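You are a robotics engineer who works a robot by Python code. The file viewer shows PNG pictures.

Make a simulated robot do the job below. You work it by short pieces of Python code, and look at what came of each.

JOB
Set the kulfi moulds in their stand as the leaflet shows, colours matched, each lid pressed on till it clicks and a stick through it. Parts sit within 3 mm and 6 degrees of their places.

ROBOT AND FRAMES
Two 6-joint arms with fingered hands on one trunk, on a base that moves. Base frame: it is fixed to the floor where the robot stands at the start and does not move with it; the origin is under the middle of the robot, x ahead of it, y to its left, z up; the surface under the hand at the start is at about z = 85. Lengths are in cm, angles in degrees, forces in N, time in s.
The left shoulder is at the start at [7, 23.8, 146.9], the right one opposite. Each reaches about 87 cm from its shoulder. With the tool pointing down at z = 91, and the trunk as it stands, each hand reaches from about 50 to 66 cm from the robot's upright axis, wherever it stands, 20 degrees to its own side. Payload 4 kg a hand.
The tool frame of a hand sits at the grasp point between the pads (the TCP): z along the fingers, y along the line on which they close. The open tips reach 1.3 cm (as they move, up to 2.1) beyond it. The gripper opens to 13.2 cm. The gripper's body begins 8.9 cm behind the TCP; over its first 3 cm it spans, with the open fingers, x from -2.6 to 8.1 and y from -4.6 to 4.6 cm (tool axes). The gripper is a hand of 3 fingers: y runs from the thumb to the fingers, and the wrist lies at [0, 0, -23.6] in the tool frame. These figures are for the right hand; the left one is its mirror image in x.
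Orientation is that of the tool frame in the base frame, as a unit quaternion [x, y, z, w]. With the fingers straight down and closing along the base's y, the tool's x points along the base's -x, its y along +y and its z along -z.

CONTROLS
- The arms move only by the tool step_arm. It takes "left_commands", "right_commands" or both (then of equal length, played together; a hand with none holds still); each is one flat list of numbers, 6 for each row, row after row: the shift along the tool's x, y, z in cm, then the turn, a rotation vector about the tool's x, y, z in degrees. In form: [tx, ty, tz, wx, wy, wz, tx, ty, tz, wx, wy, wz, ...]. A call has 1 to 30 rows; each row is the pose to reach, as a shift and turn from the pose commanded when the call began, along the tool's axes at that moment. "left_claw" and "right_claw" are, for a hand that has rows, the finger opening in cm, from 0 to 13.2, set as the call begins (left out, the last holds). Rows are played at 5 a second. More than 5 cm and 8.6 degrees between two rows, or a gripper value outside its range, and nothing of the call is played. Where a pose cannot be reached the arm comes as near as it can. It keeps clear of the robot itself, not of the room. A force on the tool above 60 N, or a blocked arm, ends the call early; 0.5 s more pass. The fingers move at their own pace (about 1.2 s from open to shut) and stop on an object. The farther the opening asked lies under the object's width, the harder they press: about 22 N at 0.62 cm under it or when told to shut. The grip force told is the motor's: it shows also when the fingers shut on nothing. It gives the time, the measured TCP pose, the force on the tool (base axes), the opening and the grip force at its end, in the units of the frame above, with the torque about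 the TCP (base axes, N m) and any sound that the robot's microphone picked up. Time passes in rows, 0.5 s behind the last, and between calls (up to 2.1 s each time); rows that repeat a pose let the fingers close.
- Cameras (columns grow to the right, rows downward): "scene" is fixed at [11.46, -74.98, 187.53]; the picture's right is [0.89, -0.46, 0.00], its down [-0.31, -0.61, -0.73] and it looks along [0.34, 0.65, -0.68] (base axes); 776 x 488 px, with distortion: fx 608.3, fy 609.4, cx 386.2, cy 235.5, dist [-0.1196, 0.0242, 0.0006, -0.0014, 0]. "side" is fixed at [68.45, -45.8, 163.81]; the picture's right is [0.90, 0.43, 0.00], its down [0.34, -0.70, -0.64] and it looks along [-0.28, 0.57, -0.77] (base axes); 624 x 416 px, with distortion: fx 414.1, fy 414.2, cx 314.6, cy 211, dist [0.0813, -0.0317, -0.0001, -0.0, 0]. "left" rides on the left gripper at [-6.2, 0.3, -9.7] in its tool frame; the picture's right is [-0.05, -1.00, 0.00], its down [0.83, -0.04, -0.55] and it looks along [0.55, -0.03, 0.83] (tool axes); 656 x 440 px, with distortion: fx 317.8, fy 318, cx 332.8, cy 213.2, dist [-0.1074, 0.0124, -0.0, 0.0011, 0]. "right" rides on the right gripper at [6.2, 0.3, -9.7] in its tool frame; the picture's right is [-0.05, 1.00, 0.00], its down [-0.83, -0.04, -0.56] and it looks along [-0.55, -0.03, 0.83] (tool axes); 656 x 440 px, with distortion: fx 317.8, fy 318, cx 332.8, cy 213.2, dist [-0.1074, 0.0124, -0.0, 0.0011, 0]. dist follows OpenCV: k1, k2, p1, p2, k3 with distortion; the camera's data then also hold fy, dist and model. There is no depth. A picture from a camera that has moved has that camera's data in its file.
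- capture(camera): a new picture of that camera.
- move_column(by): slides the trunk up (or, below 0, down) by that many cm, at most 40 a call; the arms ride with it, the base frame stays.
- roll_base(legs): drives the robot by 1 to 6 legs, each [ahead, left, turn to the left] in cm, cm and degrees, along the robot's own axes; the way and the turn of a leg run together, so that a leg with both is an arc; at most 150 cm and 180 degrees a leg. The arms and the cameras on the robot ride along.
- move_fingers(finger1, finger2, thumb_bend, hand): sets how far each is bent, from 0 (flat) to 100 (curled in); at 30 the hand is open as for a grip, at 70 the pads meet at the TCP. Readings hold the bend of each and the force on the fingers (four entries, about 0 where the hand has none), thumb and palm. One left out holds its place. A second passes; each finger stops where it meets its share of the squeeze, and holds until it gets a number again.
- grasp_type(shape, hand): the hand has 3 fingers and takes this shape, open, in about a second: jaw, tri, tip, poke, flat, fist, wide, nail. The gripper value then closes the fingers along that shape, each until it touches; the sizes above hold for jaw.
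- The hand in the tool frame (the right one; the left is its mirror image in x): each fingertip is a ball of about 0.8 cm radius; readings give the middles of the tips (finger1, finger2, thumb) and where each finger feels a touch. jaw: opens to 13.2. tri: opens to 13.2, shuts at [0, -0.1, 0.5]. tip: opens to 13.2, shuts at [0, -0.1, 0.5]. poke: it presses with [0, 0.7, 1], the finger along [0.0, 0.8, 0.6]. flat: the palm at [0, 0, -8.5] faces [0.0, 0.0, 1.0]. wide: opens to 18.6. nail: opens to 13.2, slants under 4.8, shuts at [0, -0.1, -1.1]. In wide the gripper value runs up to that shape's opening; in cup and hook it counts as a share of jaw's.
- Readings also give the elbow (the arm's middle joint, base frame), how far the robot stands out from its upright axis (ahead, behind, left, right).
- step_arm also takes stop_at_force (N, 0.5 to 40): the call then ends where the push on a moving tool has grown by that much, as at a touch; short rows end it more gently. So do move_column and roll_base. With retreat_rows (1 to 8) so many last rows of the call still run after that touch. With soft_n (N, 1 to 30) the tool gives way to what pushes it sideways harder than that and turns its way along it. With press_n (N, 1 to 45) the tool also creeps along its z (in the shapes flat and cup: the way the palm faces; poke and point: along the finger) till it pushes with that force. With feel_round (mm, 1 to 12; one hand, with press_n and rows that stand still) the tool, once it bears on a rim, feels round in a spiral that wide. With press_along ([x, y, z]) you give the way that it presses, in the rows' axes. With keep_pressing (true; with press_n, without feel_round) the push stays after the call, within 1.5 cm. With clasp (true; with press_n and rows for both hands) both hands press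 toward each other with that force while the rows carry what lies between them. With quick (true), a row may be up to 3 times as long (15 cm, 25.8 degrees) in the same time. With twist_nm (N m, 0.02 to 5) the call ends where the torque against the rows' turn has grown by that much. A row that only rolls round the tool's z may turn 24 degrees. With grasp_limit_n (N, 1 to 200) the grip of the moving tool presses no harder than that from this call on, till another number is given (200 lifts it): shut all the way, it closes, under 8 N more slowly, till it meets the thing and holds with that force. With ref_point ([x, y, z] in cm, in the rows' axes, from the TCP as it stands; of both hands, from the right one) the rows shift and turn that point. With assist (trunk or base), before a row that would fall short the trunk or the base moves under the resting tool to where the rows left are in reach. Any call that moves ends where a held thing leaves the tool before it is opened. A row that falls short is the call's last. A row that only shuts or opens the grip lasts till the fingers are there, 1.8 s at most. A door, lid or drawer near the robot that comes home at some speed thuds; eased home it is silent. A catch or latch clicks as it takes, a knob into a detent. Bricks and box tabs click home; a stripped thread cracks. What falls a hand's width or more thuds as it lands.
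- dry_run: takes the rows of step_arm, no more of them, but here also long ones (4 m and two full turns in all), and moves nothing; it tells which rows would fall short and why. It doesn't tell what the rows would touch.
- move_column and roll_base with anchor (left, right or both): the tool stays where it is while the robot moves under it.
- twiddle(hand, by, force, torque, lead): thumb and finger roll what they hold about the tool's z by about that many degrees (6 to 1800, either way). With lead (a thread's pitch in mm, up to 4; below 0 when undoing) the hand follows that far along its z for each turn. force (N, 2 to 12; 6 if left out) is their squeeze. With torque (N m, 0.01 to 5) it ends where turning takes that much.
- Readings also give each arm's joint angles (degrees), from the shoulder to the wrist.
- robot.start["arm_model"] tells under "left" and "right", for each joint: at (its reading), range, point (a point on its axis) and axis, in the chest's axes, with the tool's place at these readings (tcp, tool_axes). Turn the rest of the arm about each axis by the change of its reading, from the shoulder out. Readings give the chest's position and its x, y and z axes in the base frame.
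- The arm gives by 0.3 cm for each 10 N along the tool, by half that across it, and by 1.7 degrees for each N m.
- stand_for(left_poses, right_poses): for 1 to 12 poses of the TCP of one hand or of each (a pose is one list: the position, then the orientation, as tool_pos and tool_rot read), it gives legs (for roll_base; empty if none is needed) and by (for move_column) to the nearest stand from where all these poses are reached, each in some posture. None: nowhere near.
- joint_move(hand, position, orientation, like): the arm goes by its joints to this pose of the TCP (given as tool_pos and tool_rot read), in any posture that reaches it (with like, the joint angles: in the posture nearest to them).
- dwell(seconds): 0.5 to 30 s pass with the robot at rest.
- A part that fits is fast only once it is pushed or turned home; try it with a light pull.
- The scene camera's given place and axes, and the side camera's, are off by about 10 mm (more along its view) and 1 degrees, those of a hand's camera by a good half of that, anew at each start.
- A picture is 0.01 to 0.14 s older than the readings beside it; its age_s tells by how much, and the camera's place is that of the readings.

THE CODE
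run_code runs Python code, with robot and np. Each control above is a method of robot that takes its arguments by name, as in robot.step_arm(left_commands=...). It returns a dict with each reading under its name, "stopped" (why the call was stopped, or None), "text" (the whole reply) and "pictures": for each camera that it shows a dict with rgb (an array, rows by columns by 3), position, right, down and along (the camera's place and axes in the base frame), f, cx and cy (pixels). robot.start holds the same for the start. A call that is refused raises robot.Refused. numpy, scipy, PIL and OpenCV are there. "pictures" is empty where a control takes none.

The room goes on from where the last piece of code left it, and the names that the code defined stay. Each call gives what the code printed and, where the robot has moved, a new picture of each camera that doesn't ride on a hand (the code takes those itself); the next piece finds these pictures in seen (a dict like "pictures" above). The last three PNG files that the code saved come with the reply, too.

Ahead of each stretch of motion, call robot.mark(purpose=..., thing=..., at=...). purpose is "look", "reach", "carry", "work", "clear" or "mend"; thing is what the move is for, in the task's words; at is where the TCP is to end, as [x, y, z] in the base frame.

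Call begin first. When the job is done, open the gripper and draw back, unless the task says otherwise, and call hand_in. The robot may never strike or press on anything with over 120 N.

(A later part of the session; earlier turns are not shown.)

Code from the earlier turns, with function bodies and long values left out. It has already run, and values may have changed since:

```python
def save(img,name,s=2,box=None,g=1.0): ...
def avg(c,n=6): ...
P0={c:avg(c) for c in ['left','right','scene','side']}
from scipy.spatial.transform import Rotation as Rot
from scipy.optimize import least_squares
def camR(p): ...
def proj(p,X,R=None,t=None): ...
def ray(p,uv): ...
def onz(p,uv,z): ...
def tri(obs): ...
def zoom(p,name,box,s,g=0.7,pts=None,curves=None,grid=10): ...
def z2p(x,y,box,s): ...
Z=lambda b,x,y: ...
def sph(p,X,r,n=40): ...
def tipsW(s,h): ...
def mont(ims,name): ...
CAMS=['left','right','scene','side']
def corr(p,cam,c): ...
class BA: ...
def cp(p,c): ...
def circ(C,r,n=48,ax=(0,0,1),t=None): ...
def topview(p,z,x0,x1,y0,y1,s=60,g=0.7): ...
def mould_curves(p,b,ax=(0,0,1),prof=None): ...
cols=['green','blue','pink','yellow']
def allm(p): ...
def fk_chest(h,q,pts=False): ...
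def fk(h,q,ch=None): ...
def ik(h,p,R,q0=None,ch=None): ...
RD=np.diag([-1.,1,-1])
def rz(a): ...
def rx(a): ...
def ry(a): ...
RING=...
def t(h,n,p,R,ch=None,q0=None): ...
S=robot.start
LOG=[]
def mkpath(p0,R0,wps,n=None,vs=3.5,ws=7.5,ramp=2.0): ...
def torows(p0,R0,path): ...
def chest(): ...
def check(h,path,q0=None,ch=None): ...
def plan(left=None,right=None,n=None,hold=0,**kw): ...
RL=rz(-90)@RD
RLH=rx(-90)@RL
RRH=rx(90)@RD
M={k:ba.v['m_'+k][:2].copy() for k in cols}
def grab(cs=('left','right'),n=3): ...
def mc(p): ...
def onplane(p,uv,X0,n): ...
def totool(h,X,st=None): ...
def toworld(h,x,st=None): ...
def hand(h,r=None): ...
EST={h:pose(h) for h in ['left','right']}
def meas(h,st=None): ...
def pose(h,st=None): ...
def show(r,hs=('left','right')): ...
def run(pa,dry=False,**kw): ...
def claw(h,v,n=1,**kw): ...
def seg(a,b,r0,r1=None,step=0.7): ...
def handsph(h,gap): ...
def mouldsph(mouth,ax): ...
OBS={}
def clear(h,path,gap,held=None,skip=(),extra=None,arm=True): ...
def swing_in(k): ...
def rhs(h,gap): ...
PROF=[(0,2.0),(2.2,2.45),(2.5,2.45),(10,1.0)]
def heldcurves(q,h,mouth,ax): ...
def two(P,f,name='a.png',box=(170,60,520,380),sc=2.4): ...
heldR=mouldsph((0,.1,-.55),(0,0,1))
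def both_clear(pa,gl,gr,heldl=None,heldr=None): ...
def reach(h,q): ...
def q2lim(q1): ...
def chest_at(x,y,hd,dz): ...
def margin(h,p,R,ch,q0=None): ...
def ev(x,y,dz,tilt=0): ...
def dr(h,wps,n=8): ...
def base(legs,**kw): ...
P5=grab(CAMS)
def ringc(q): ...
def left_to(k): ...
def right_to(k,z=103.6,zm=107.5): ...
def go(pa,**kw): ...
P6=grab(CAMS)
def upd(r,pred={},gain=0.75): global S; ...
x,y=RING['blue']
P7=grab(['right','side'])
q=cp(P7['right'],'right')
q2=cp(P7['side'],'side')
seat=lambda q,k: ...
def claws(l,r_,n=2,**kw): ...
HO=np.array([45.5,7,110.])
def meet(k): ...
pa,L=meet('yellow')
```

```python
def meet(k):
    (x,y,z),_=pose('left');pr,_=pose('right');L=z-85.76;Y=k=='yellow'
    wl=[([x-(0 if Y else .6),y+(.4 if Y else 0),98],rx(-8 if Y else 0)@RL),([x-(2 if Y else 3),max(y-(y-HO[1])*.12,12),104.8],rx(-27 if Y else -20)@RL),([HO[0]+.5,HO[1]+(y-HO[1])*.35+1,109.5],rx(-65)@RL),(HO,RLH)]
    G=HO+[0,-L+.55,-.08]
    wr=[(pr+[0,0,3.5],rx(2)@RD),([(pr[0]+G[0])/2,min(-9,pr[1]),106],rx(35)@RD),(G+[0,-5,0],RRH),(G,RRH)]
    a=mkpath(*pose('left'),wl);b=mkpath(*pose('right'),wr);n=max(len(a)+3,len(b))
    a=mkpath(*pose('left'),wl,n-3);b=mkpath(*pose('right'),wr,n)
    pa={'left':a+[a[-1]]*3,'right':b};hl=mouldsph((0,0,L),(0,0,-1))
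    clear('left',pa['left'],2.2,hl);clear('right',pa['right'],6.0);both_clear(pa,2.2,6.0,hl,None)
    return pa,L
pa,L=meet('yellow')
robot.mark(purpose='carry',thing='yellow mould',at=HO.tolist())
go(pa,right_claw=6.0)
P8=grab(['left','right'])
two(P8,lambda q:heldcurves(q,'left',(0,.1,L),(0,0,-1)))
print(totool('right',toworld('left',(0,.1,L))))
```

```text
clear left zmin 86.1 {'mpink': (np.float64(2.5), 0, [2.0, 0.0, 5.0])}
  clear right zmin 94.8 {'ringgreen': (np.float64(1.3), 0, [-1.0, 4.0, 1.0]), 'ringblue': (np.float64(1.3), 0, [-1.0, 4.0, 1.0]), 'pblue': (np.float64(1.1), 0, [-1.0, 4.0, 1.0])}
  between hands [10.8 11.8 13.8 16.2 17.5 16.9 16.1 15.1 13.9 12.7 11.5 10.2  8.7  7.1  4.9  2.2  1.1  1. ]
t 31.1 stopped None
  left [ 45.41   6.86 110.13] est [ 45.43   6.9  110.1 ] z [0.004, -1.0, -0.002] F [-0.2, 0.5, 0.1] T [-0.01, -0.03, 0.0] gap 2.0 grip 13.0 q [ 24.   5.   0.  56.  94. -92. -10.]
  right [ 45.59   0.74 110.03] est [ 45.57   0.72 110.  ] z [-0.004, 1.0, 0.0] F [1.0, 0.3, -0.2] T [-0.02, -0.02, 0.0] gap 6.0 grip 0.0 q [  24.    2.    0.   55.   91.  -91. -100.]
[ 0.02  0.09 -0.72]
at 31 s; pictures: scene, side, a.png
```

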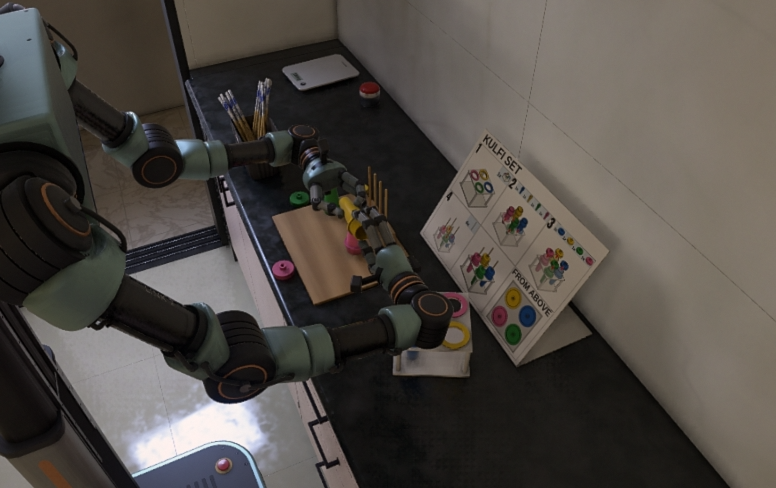

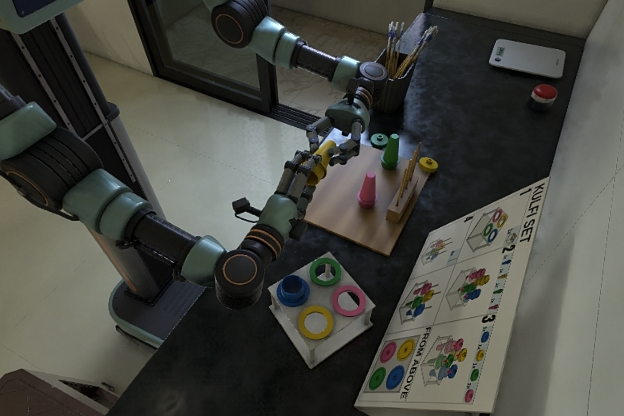

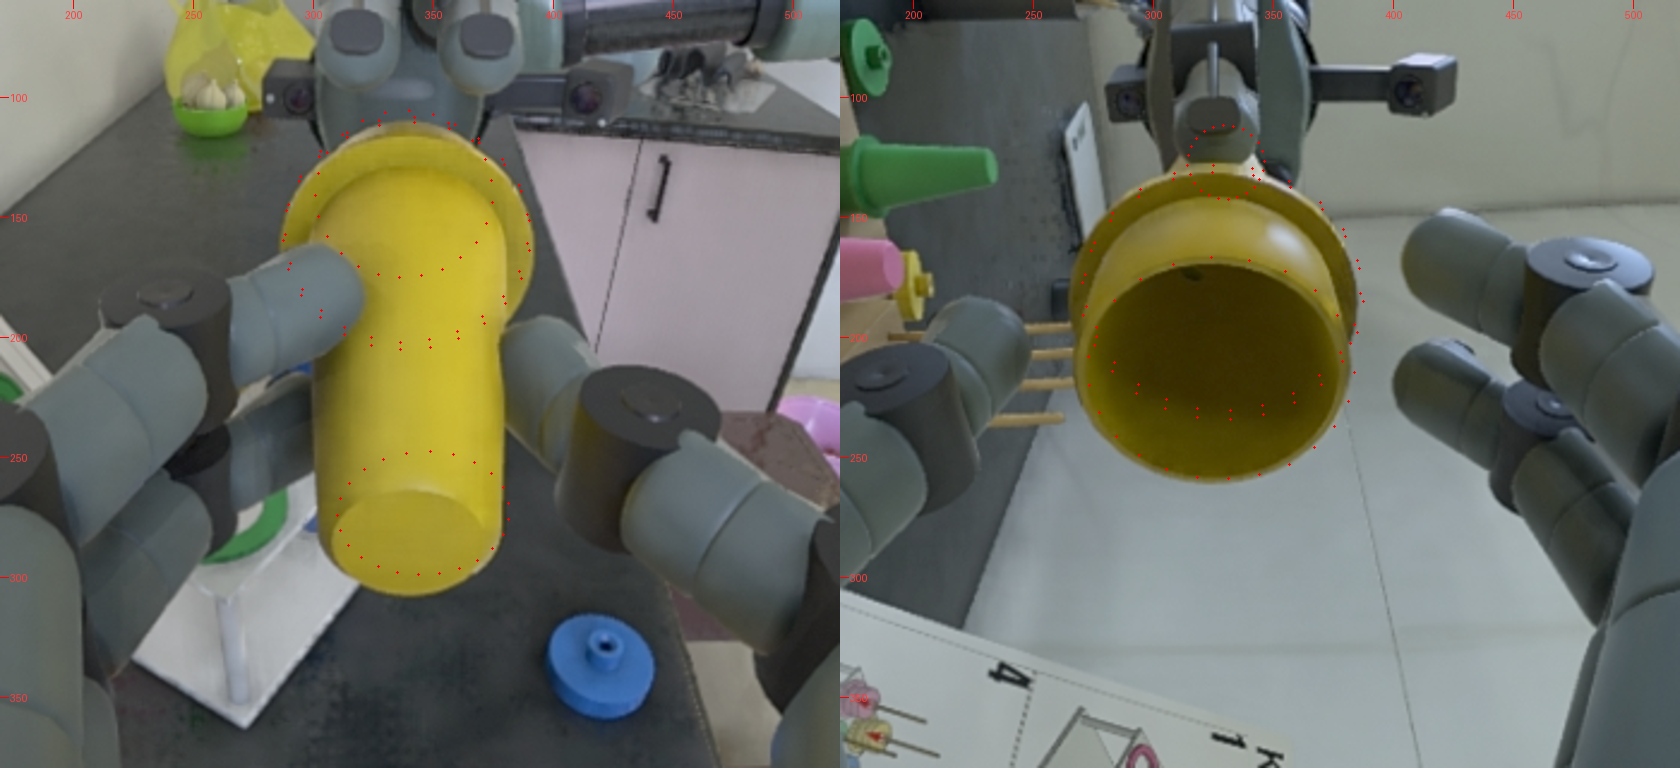

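```python
claw('right',0,n=2,grasp_limit_n=14)
assert 3.0<S['right_finger_gap']<3.8
claw('left',4.6)
pa=plan(left=left_to('green'),right=right_to('yellow',zm=109.5))
clear('left',pa['left'],4.6);clear('right',pa['right'],3.4,heldR);both_clear(pa,4.6,3.4,None,heldR);run(pa,dry=True)
```

```text
t 32.8 stopped None
  right [ 45.6    0.72 110.01] est [ 45.59   0.72 110.01] z [-0.003, 1.0, 0.0] F [0.7, -0.6, 0.4] T [-0.02, 0.04, 0.05] gap 3.4 grip 9.8 q [  24.    2.    0.   55.   91.  -91. -100.]
  extra {'left_mean force': [-0.03, -0.03, -0.12], 'right_mean force': [0.01, -0.25, -0.14]}
  tips [[1.22, 2.48, 0.5], [-1.14, 2.49, 0.48], [0.01, -2.39, 0.35]] ff [5.6, 6.6, 0.1, 0.0, 12.5, 0.0] {'right_touch': [[0.95, 1.97, 0.45], [-1.01, 2.01, 0.51], [-0.08, -1.93, 0.36]]}
t 34.0 stopped None
  left [ 45.41   6.85 110.12] est [ 45.41   6.85 110.12] z [0.002, -1.0, -0.002] F [0.8, 0.6, 0.0] T [0.01, -0.01, 0.03] gap 4.54 grip 0.1 q [ 24.   5.   0.  56.  94. -92. -10.]
  extra {'left_mean force': [-0.17, 0.16, -0.05], 'right_mean force': [-0.15, -0.3, 0.01]}
  tips [[-1.21, 3.05, 0.51], [1.16, 3.06, 0.61], [-0.01, -3.19, 0.4]] ff [0.0, 0.1, 0.0, 0.0, 0.1, 0.0] {}
  clear left zmin 91.5 {'mgreen': (np.float64(0.8), 17, [-0.0, -3.0, 1.0])}
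  clear right zmin 93.8 {'ringyellow': (np.float64(1.5), 17, [0.0, 0.0, 9.0]), 'pblue': (np.float64(2.8), 14, [0.0, 0.0, 9.0])}
  between hands [ 1.1  2.7  8.2 13.7 17.9 21.4 24.7 27.7 30.8 33.8 36.4 38.9 38.7 38.3 37.8 37.3 37.1 37. ]
  left n 18 maxerr 0.00 bad [] qmin [  25.    6.    0.   39.    6. -101.  -12.] qmax [ 41.  18.   0.  63.  97. -80.  -3.]
  right n 18 maxerr 0.00 bad [] qmin [  26.   -4.    0.   50.   -3. -104. -102.] qmax [ 46.  15.   0.  65.  95. -92. -86.]
['every row is in reach']
at 34 s; pictures: scene, side
```

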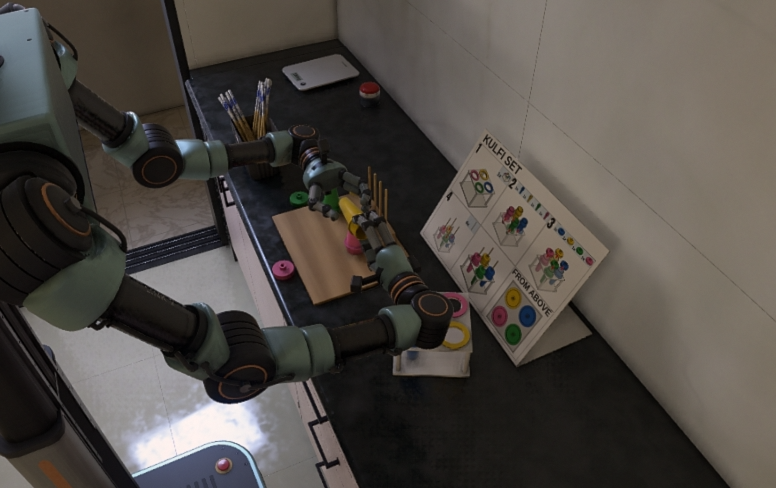

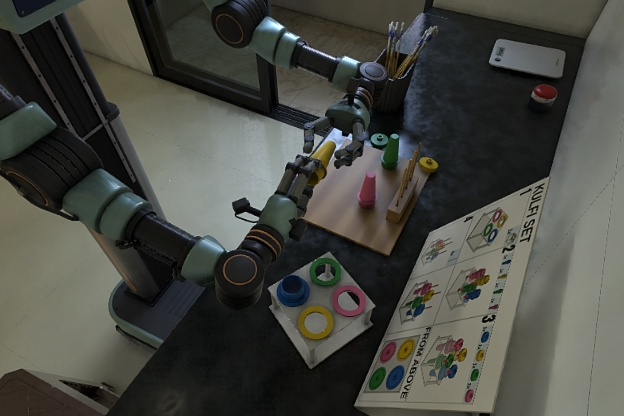

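```python
robot.mark(purpose='carry',thing='yellow mould',at=[*map(float,RING['yellow']),95.6])
go(pa)
P9=grab(['left','right'])
two(P9,lambda q:heldcurves(q,'right',(0,.1,-.7),(0,0,1))+mc(q)+ringc(q),box=(100,0,560,440),sc=2)
```

```text
t 38.2 stopped None
  left [52.36 34.01 92.56] est [52.36 33.99 92.62] z [-0.003, -0.003, -1.0] F [-0.5, 0.2, 0.1] T [-0.02, -0.01, -0.01] gap 4.55 grip 0.0 q [ 40.   8.   0.  41.   6. -81.  -6.]
  right [ 55.44 -17.58 103.56] est [ 55.45 -17.56 103.57] z [0.004, 0.0, -1.0] F [0.4, -0.3, 0.4] T [0.01, 0.01, 0.02] gap 3.4 grip 10.1 q [ 44.  -4.   0.  54.  -3. -98. -88.]
at 38 s; pictures: scene, side, a.png
```

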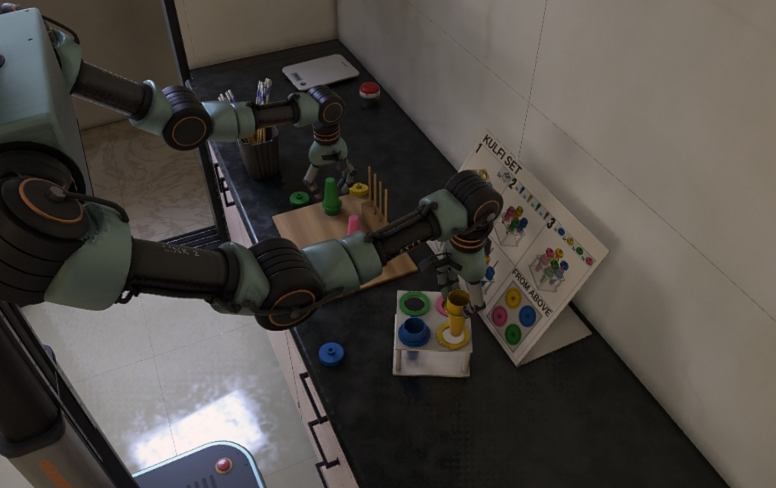

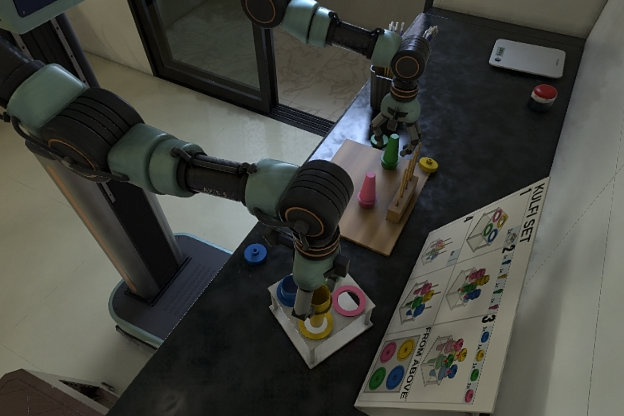

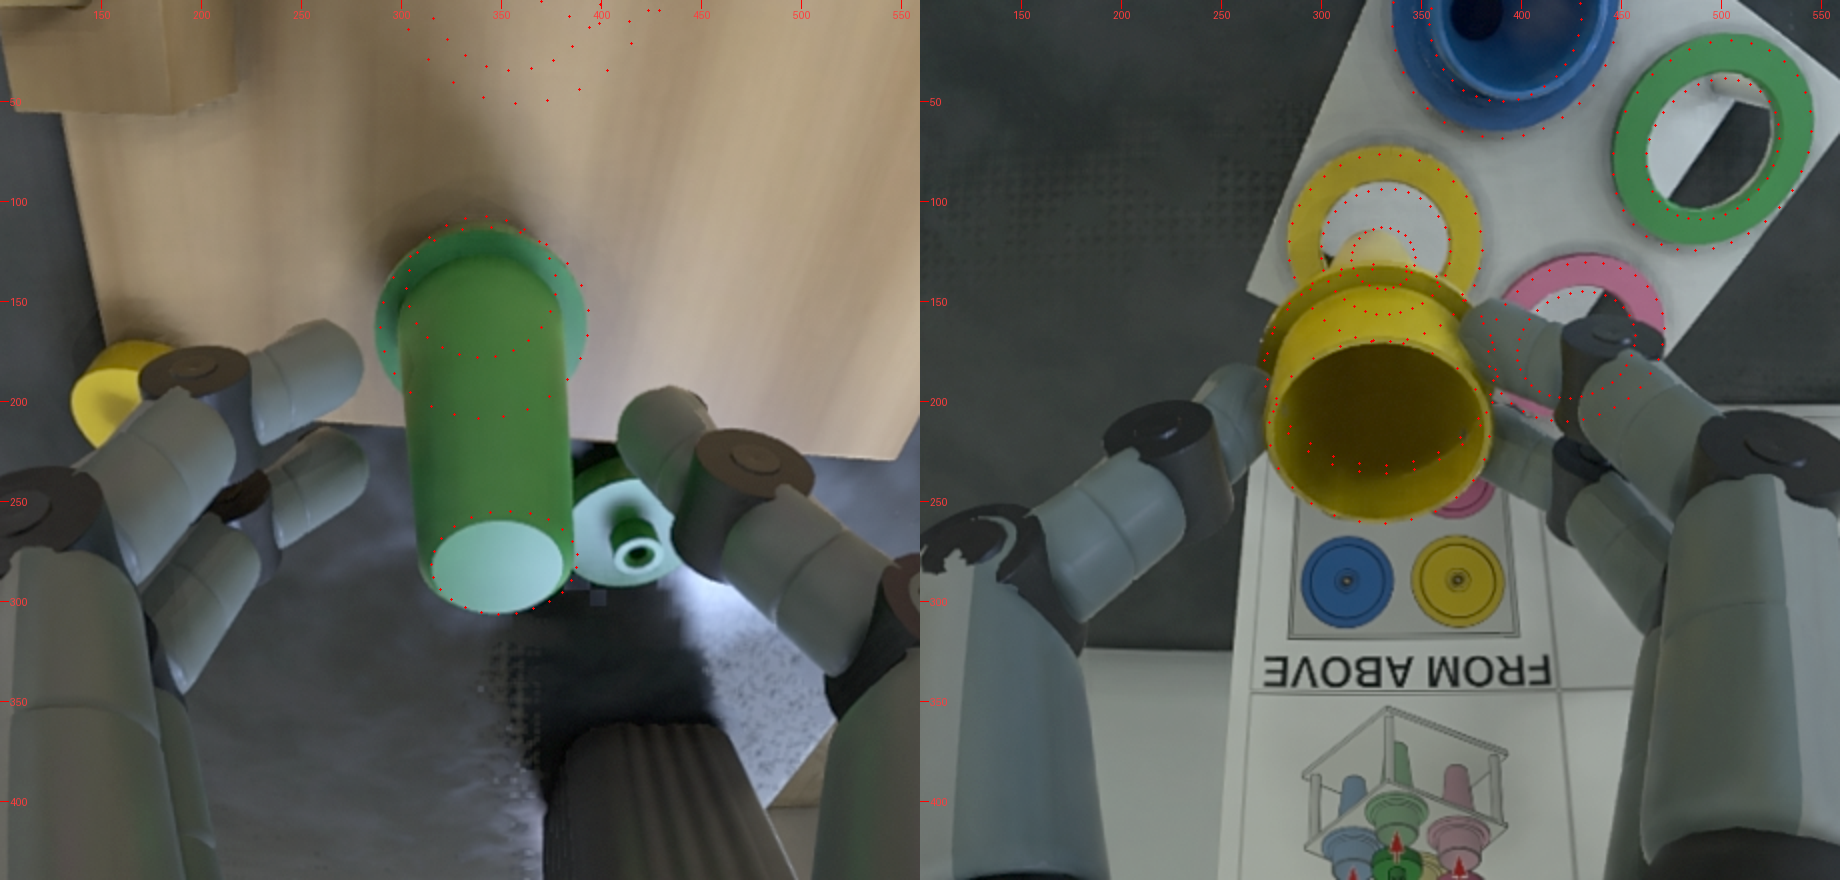

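```python
from scipy.ndimage import map_coordinates,gaussian_filter
def hsvmask(rgb,k):
    f=rgb.astype(float)+4;s_=f.sum(2);r,g,b=[f[...,i]/s_ for i in range(3)]
    return {'blue':b-r,'yellow':(r+g)/2-b,'green':g-(r+b)/2,'pink':r-g}[k]
def edges(q,pts3,cen3,img,w=6,thr=0.012,sign=0):
    uv=proj(q,pts3);tn=np.roll(uv,-1,0)-np.roll(uv,1,0);nn=np.c_[tn[:,1],-tn[:,0]];nn/=np.linalg.norm(nn,axis=1)[:,None]
    c=proj(q,cen3)[0];nn*=np.sign(((uv-c)*nn).sum(1))[:,None]
    ts=np.arange(-w,w+.01,.25);Pp=uv[:,None]+nn[:,None]*ts[None,:,None]
    H,W=img.shape[:2];ok=(Pp[...,0].min(1)>1)&(Pp[...,0].max(1)<W-2)&(Pp[...,1].min(1)>1)&(Pp[...,1].max(1)<H-2)
    if img.ndim==2:img=img[...,None]
    V=np.stack([map_coordinates(img[...,i],[Pp[...,1],Pp[...,0]],order=1,mode='nearest') for i in range(img.shape[2])],-1)
    G=(V[:,4:]-V[:,:-4]);G=np.linalg.norm(G,axis=2) if sign==0 else sign*G[...,0];tt=ts[2:-2]
    i=G.argmax(1);g=G.max(1);ok&=(g>thr)&(i>1)&(i<G.shape[1]-2)
    off=np.array([(lambda a,b:(G[j,a:b].clip(0)**2*tt[a:b]).sum()/((G[j,a:b].clip(0)**2).sum()+1e-12))(max(0,i[j]-4),i[j]+5) for j in range(len(i))])
    return (uv+nn*off[:,None])[ok]
def circres(q,uv,C,r,ax=(0,0,1)):
    X=onplane(q,uv,C,ax);d=X-C;rr=np.linalg.norm(d,axis=1);Y=C+d*(r/rr)[:,None]
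    a=proj(q,Y);tn=proj(q,Y+0.01*np.cross(ax,d/rr[:,None]))-a;nn=np.c_[tn[:,1],-tn[:,0]];nn/=np.linalg.norm(nn,axis=1)[:,None]
    e=((uv-a)*nn).sum(1);return np.abs(e)*np.sign(rr-r)
def fitrings(q,ks,w=7):
    off=np.zeros(2)
    for w_ in(w,3,2):
        E={}
        for k in ks:
            C=np.array([*(RING[k]+off),93.8]);m=gaussian_filter(hsvmask(q['rgb'],k),.6)
            E[k]=edges(q,circ(C,3.1,60),C,m,w_,.03,-1)
        f=lambda o:np.concatenate([circres(q,E[k],np.array([*(RING[k]+o),93.8]),3.1) for k in ks if len(E[k])])
        o=least_squares(f,off,loss='cauchy',f_scale=.5);off=o.x
    return off,len(o.fun),np.median(np.abs(o.fun))
np.set_printoptions(precision=2,suppress=True,linewidth=160)
for nm,P in [('P0',P0),('P5',P5),('P7',P7)]:print(nm,'side',fitrings(cp(P['side'],'side'),['pink','green'],3))
print('now side',fitrings(cp(avg('side'),'side'),['pink'],3),fitrings(cp(P5['side'],'side'),['pink'],3))
for nm,P in [('P0',P0),('P6',P6),('P7',P7),('P9',P9)]:print(nm,fitrings(cp(P['right'],'right'),cols))
```

```text
P0 side (array([-0.12, -0.13]), 100, np.float64(0.27895313600544247))
P5 side (array([-0.12, -0.11]), 120, np.float64(0.24419861202583967))
P7 side (array([-0.18, -0.14]), 114, np.float64(0.32197686457322205))
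now side (array([-0.17, -0.19]), 57, np.float64(0.3562380875471012)) (array([-0.14, -0.16]), 60, np.float64(0.3325812788826088))
P0 (array([-0.02, -0.  ]), 167, np.float64(0.2843770311134331))
P6 (array([0.03, 0.06]), 81, np.float64(0.3586553059518385))
P7 (array([0.  , 0.13]), 86, np.float64(0.4081223170093148))
P9 (array([-0.21, -0.02]), 145, np.float64(0.28836889762005624))
at 38 s; pictures: none, as the robot has not moved
```

```python
def insert(k,P,zend=95.2):
    off=fitrings(cp(P['right'],'right'),cols)[0];EST['right']=meas('right')
    x,y=RING[k]+off+[-.03,-.08];print('off',off)
    go(plan(right=[([x,y,100],RD),([x,y,zend],RD)],vs=1.2,ramp=1),stop_at_force=3.5)
    Pn=grab(['right','side']);q=cp(Pn['right'],'right');q2=cp(Pn['side'],'side')
    mont([[zoom(q,None,(170,40,500,340),3,curves=seat(q,k)+ringc(q),grid=50),zoom(q2,None,(255,240,385,370),6,curves=seat(q2,k))]],'a.png');return Pn
P10=insert('yellow',P9)
```

```text
off [-0.21 -0.02]
t 42.3 stopped stopped in row 8 (right hand): the force on the tool changed by as much as was asked; the commanded pose now lies on the row's line, as far along as the tool got
  right [ 55.38 -17.29  95.62] est [ 55.38 -17.29  95.62] z [-0.004, 0.002, -1.0] F [0.3, 0.4, 1.0] T [0.03, 0.02, 0.0] gap 3.44 grip 12.1 q [ 47.  -4.   0.  34.  -2. -81. -87.]
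  extra {'stopped in row 8 (right hand)': "the force on the tool changed by as much as was asked; the commanded pose now lies on the row's line, as far along as the tool got"}
at 42 s; pictures: scene, side, a.png
```

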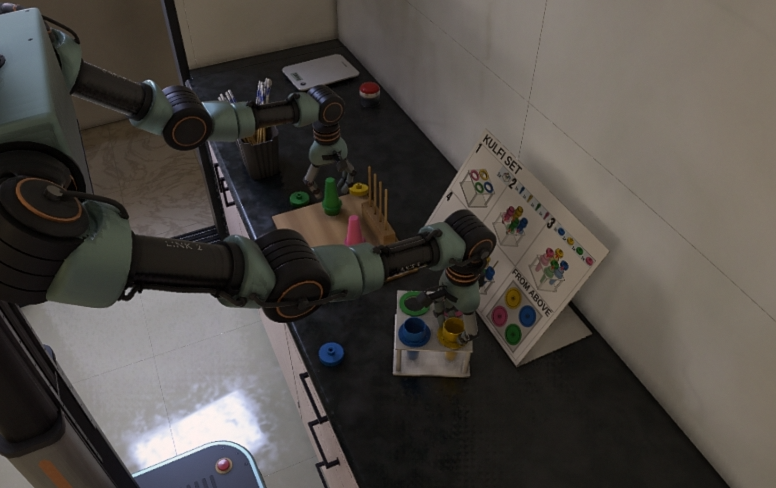

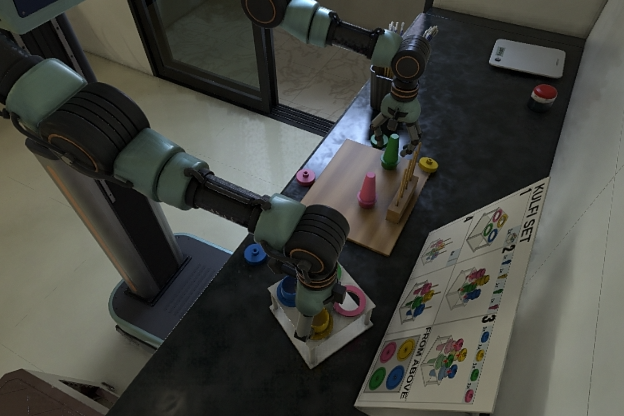

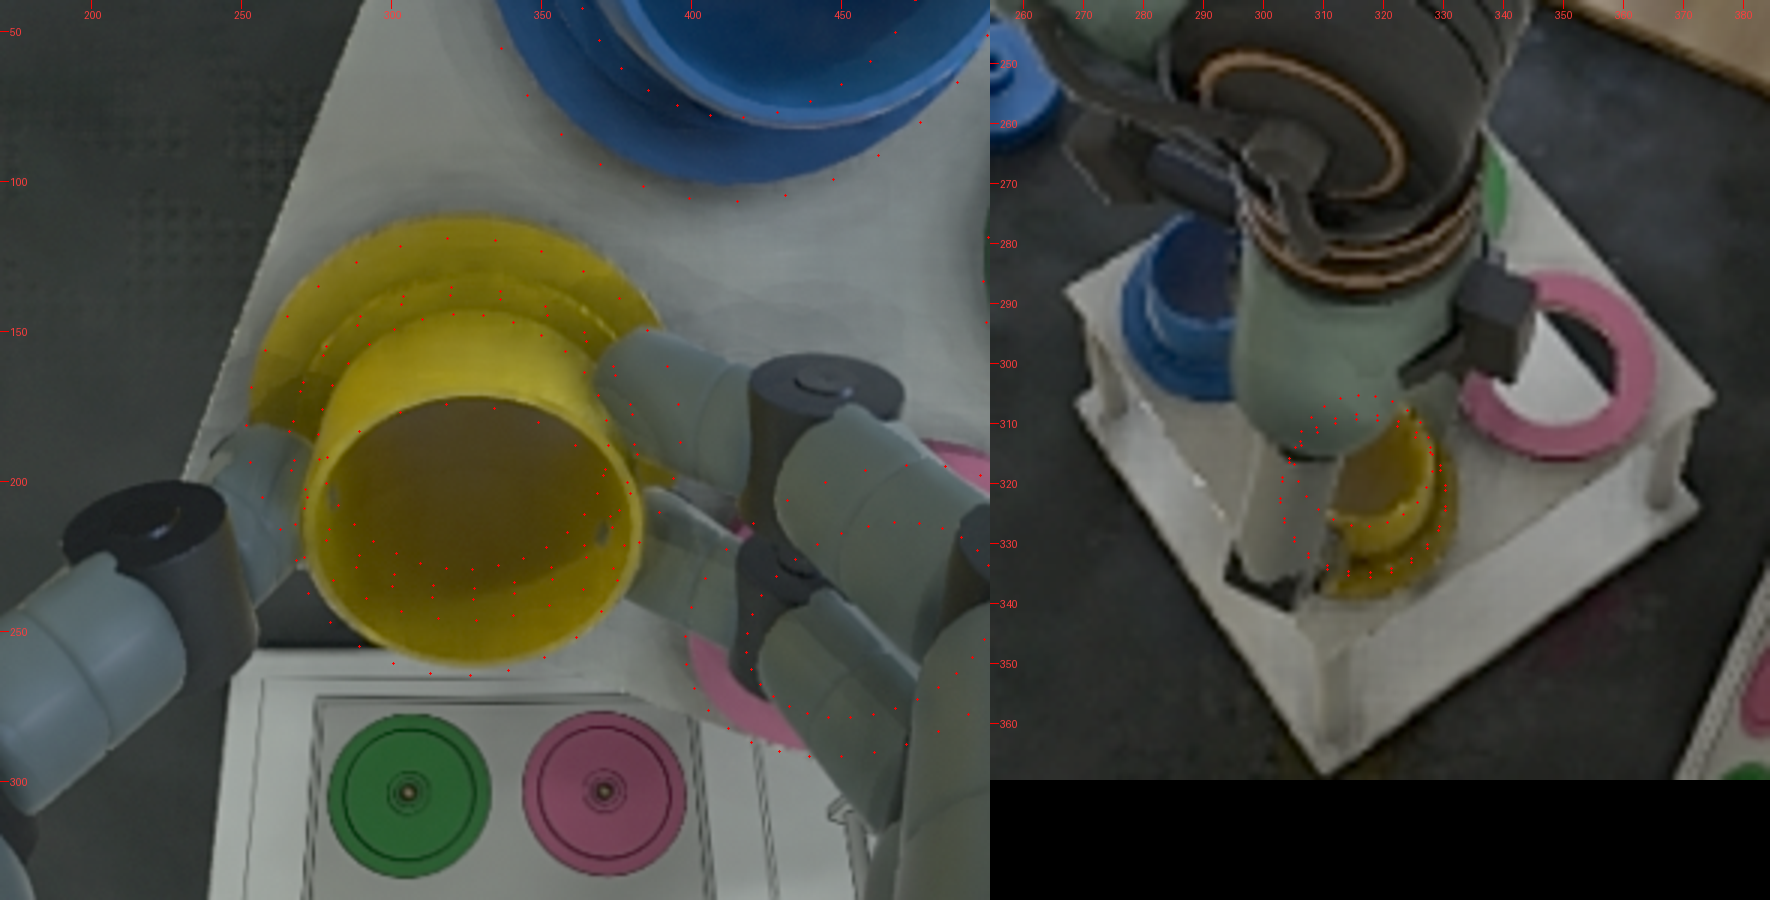

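```python
robot.mark(purpose='reach',thing='green mould',at=[*map(float,M['green']),92.8])
claws(0,5.3,grasp_limit_n=13)
assert 1.7<S['left_finger_gap']<2.6
OBS['pyellow']=mouldsph([*RING['yellow'],96.3],(0,0,-1));del OBS['mgreen']
pa,L=meet('green')
robot.mark(purpose='carry',thing='green mould',at=HO.tolist())
go(pa,right_claw=6.0)
P11=grab(['left','right'])
two(P11,lambda q:heldcurves(q,'left',(0,.05,L),(0,0,-1)))
print(totool('right',toworld('left',(0,.05,L))))
```

```text
t 44.6 stopped None
  left [52.36 34.04 92.55] est [52.36 34.04 92.56] z [-0.003, -0.003, -1.0] F [-0.4, -0.3, 0.2] T [0.02, -0.03, -0.02] gap 2.07 grip 12.8 q [ 39.   8.   0.  42.   6. -81.  -6.]
  right [ 55.28 -17.35  95.47] est [ 55.3  -17.34  95.51] z [-0.004, 0.002, -1.0] F [0.1, 1.1, -0.8] T [-0.01, 0.01, -0.05] gap 5.21 grip 0.0 q [ 47.  -4.   0.  34.  -2. -81. -87.]
  extra {'left_mean force': [0.06, -0.21, -0.03], 'right_mean force': [0.05, 0.21, 0.3]}
  tips [[-1.22, 1.86, 0.45], [1.21, 1.81, 0.48], [0.02, -1.79, 0.3]] ff [5.2, 6.6, 0.0, 0.0, 11.8, 0.1] {'left_touch': [[-0.79, 1.43, 0.58], [0.8, 1.32, 0.57], [0.01, -1.27, 0.54]]}
  tips [[1.23, 3.46, 0.4], [-1.24, 3.38, 0.47], [-0.06, -3.48, 0.43]] ff [0.0, 0.0, 0.0, 0.0, 0.1, 0.0] {}
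  clear left zmin 86.1 {}
  clear right zmin 94.5 {'ringblue': (np.float64(2.0), 0, [1.0, 4.0, 1.0]), 'ringpink': (np.float64(1.0), 0, [-1.0, 4.0, 1.0]), 'ringyellow': (np.float64(1.0), 0, [0.0, -4.0, 1.0]), 'pblue': (np.float64(2.1), 0, [1.0, 4.0, 1.0]), 'pyellow': (np.float64(0.9), 0, [0.0, -4.0, 1.0])}
  between hands [36.  36.1 36.7 37.8 38.9 39.2 36.8 34.3 31.2 27.9 24.5 20.8 16.8 12.3  8.3  4.7  2.1  1.1  1. ]
t 49.5 stopped None
  left [ 45.19   6.98 109.98] est [ 45.27   6.99 109.99] z [-0.007, -1.0, 0.001] F [-0.6, -0.4, -0.4] T [-0.01, 0.01, -0.05] gap 2.07 grip 13.4 q [ 24.   5.   0.  56.  94. -93. -10.]
  right [ 45.56   0.71 109.89] est [ 45.55   0.72 109.9 ] z [0.004, 1.0, -0.003] F [0.3, 0.1, 0.5] T [0.0, 0.01, -0.03] gap 5.98 grip 0.0 q [  24.    2.    0.   56.   91.  -91. -101.]
[ 0.25  0.09 -0.53]
at 50 s; pictures: scene, side, a.png
```

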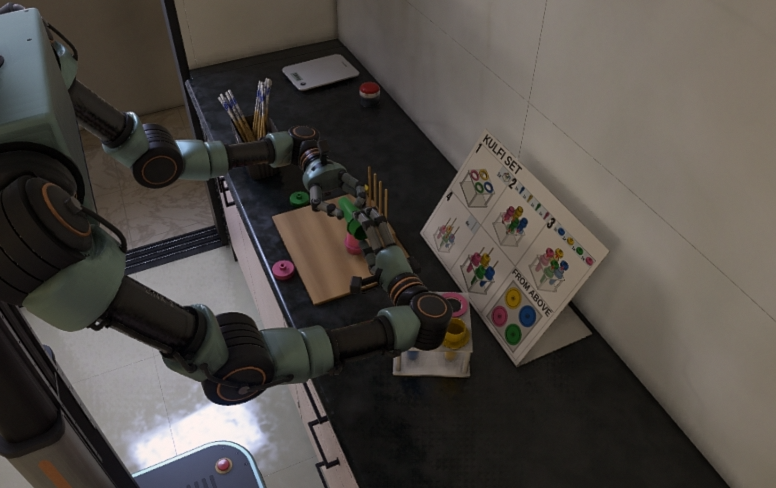

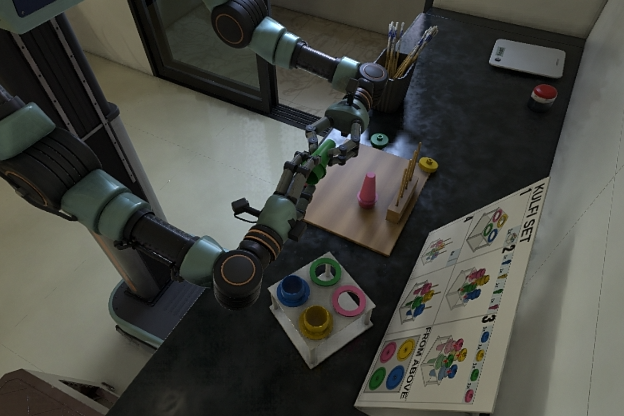

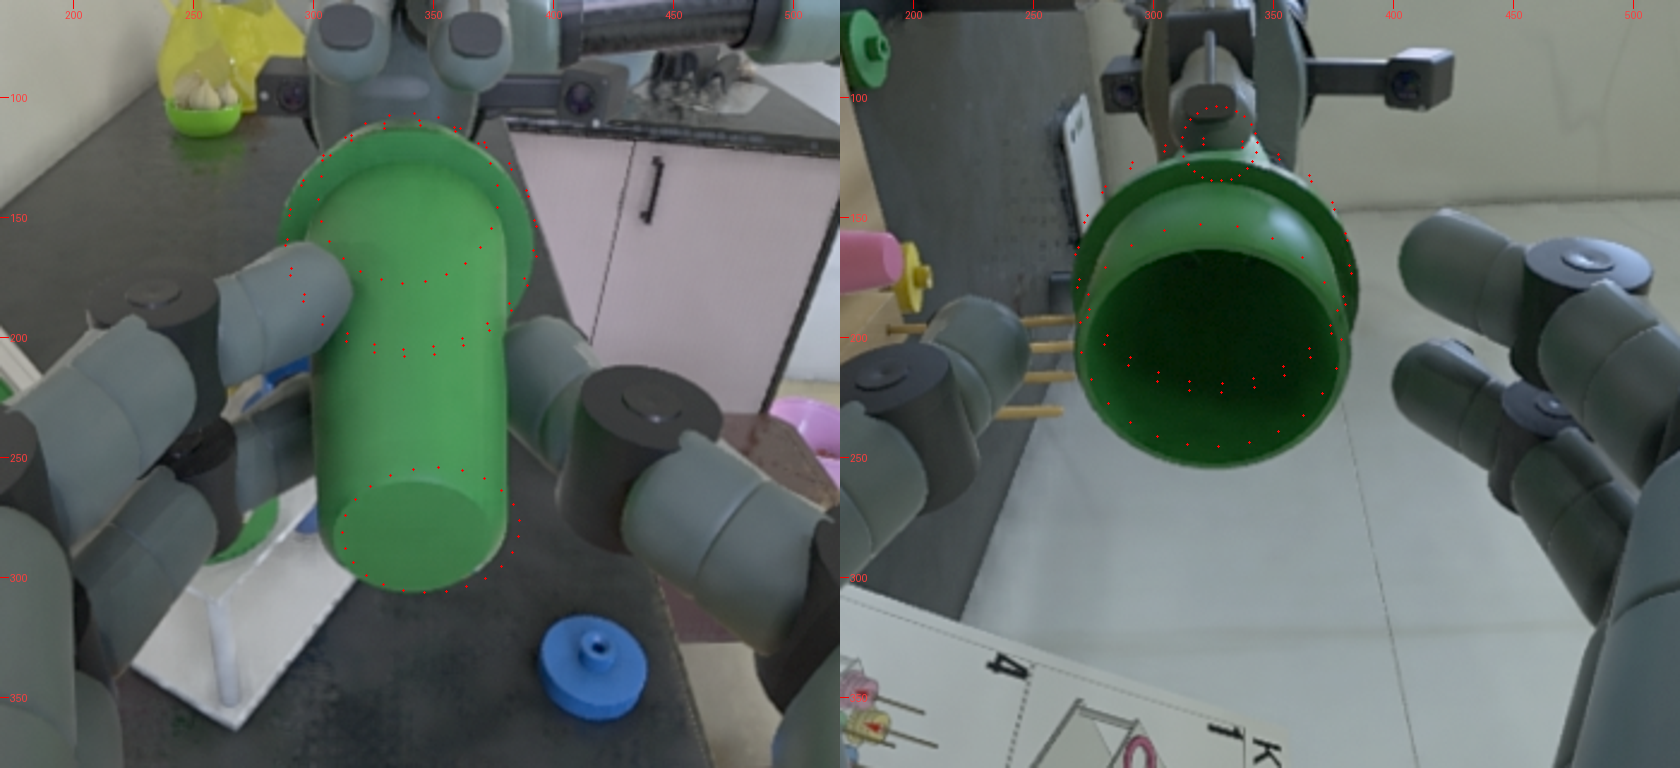

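```python
claw('right',0,n=2,grasp_limit_n=14)
assert 3.0<S['right_finger_gap']<3.8
claw('left',4.6)
p,_=pose('right');x,y=RING['green']
pa=plan(left=left_to('pink'),right=[(p+[0,-3.5,0],RRH),([50.5,-7,108.3],rx(40)@RD),([x,y-.1,103.4],RD)])
clear('left',pa['left'],4.6);clear('right',pa['right'],3.4,heldR);both_clear(pa,4.6,3.4,None,heldR)
go(pa)
P12=grab(['left','right'])
two(P12,lambda q:heldcurves(q,'right',(0,.1,-.6),(0,0,1))+mc(q)+ringc(q),box=(100,0,560,440),sc=2)
```

```text
t 51.2 stopped None
  right [ 45.54   0.73 109.89] est [ 45.54   0.73 109.89] z [0.004, 1.0, -0.003] F [1.2, -0.6, -0.3] T [0.03, -0.04, 0.02] gap 3.46 grip 9.8 q [  24.    2.    0.   56.   91.  -91. -101.]
  extra {'left_mean force': [0.04, 0.01, 0.03], 'right_mean force': [-0.01, 0.14, 0.11]}
  tips [[1.24, 2.54, 0.46], [-1.18, 2.52, 0.5], [0.01, -2.57, 0.37]] ff [4.6, 4.3, 0.0, 0.0, 9.1, 0.1] {'right_touch': [[0.98, 1.93, 0.42], [-1.02, 1.94, 0.46], [0.14, -1.88, 0.48]]}
t 52.6 stopped None
  left [ 45.17   6.96 109.97] est [ 45.18   6.96 109.97] z [-0.002, -1.0, 0.002] F [0.0, -0.2, -0.2] T [0.02, -0.01, -0.02] gap 4.44 grip 0.2 q [ 24.   5.   0.  56.  94. -93. -10.]
  extra {'left_mean force': [-0.08, -0.05, 0.11], 'right_mean force': [-0.2, 0.0, 0.01]}
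  tips [[-1.14, 2.94, 0.49], [1.22, 3.08, 0.6], [0.04, -3.22, 0.42]] ff [0.1, 0.0, 0.0, 0.0, 0.1, 0.1] {}
  clear left zmin 91.5 {'mpink': (np.float64(0.8), 16, [-0.0, -3.0, 1.0]), 's3': (np.float64(1.2), 14, [1.0, 5.0, -5.0]), 's4': (np.float64(1.0), 16, [-1.0, 5.0, -5.0]), 'block': (np.float64(2.9), 16, [-1.0, 3.0, 1.0])}
  clear right zmin 93.7 {'ringgreen': (np.float64(1.3), 15, [0.0, 0.0, 9.0])}
  between hands [ 1.   2.8  6.3  7.8  9.  10.  11.1 12.3 13.7 15.2 16.7 16.  14.4 13.1 12.6 12.5 12.5]
t 56.5 stopped None
  left [51.86 19.15 93.09] est [51.82 19.14 93.02] z [0.006, 0.0, -1.0] F [0.0, -0.3, 0.3] T [-0.01, 0.04, -0.03] gap 4.45 grip 0.2 q [ 37.  -7.   0.  46.  -6. -83.   5.]
  right [ 52.65  -7.29 103.47] est [ 52.65  -7.32 103.45] z [0.002, 0.004, -1.0] F [-0.5, 0.4, 0.0] T [-0.02, 0.02, -0.01] gap 3.41 grip 10.2 q [ 40. -16.   0.  58. -12. -99. -82.]
at 56 s; pictures: scene, side, a.png
```

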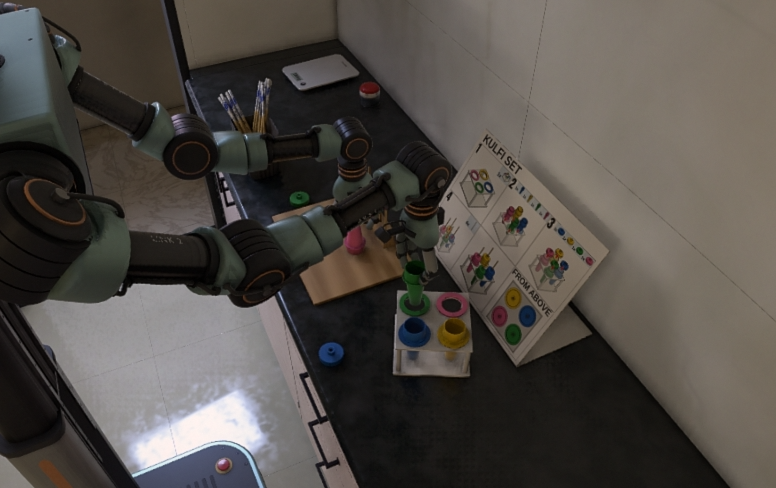

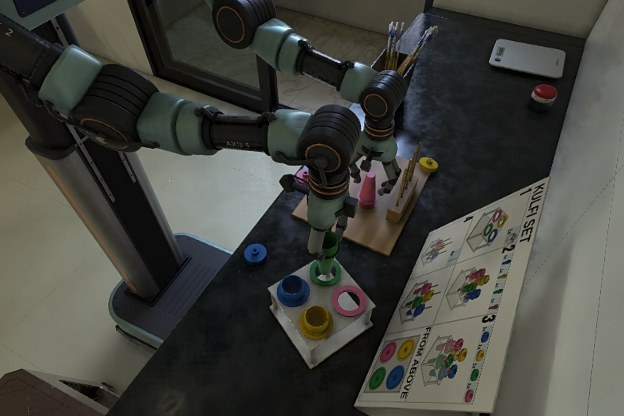

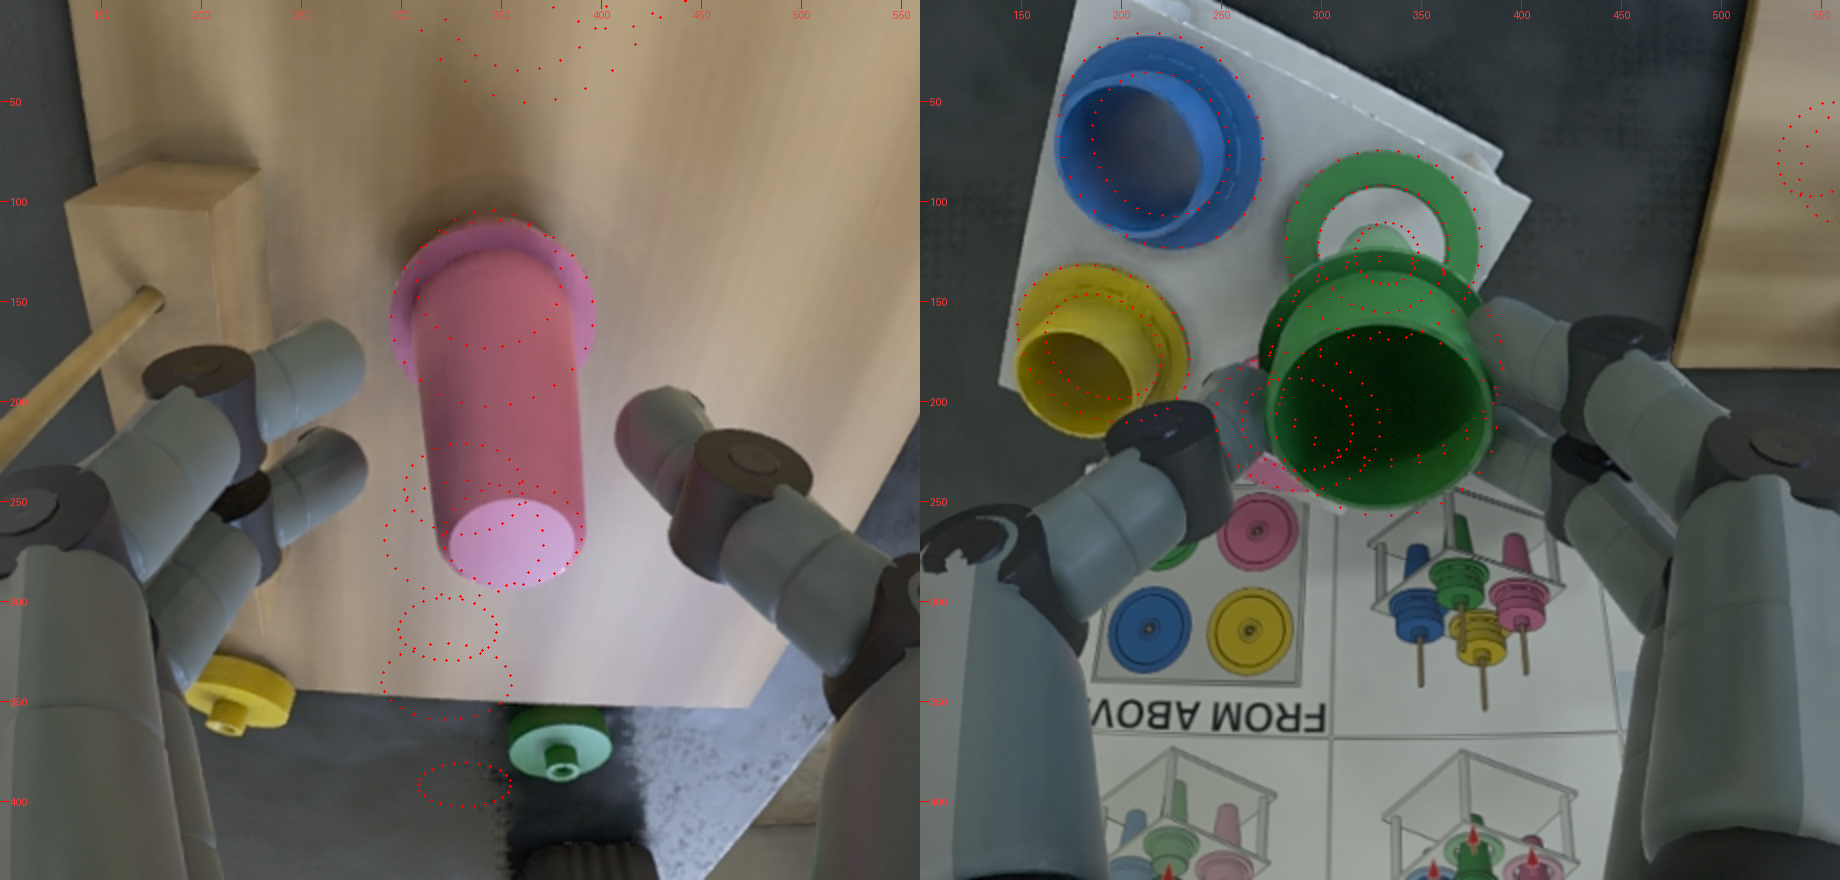

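```python
P13=insert('green',P12)
```

```text
off [ 0.06 -0.08]
t 60.5 stopped stopped in row 8 (right hand): the force on the tool changed by as much as was asked; the commanded pose now lies on the row's line, as far along as the tool got
  right [52.54 -7.67 95.68] est [52.54 -7.67 95.68] z [0.0, 0.006, -1.0] F [0.0, 0.1, 0.4] T [0.03, 0.0, -0.02] gap 3.36 grip 12.0 q [ 42. -14.   0.  42. -10. -84. -80.]
  extra {'stopped in row 8 (right hand)': "the force on the tool changed by as much as was asked; the commanded pose now lies on the row's line, as far along as the tool got"}
at 61 s; pictures: scene, side, a.png
```

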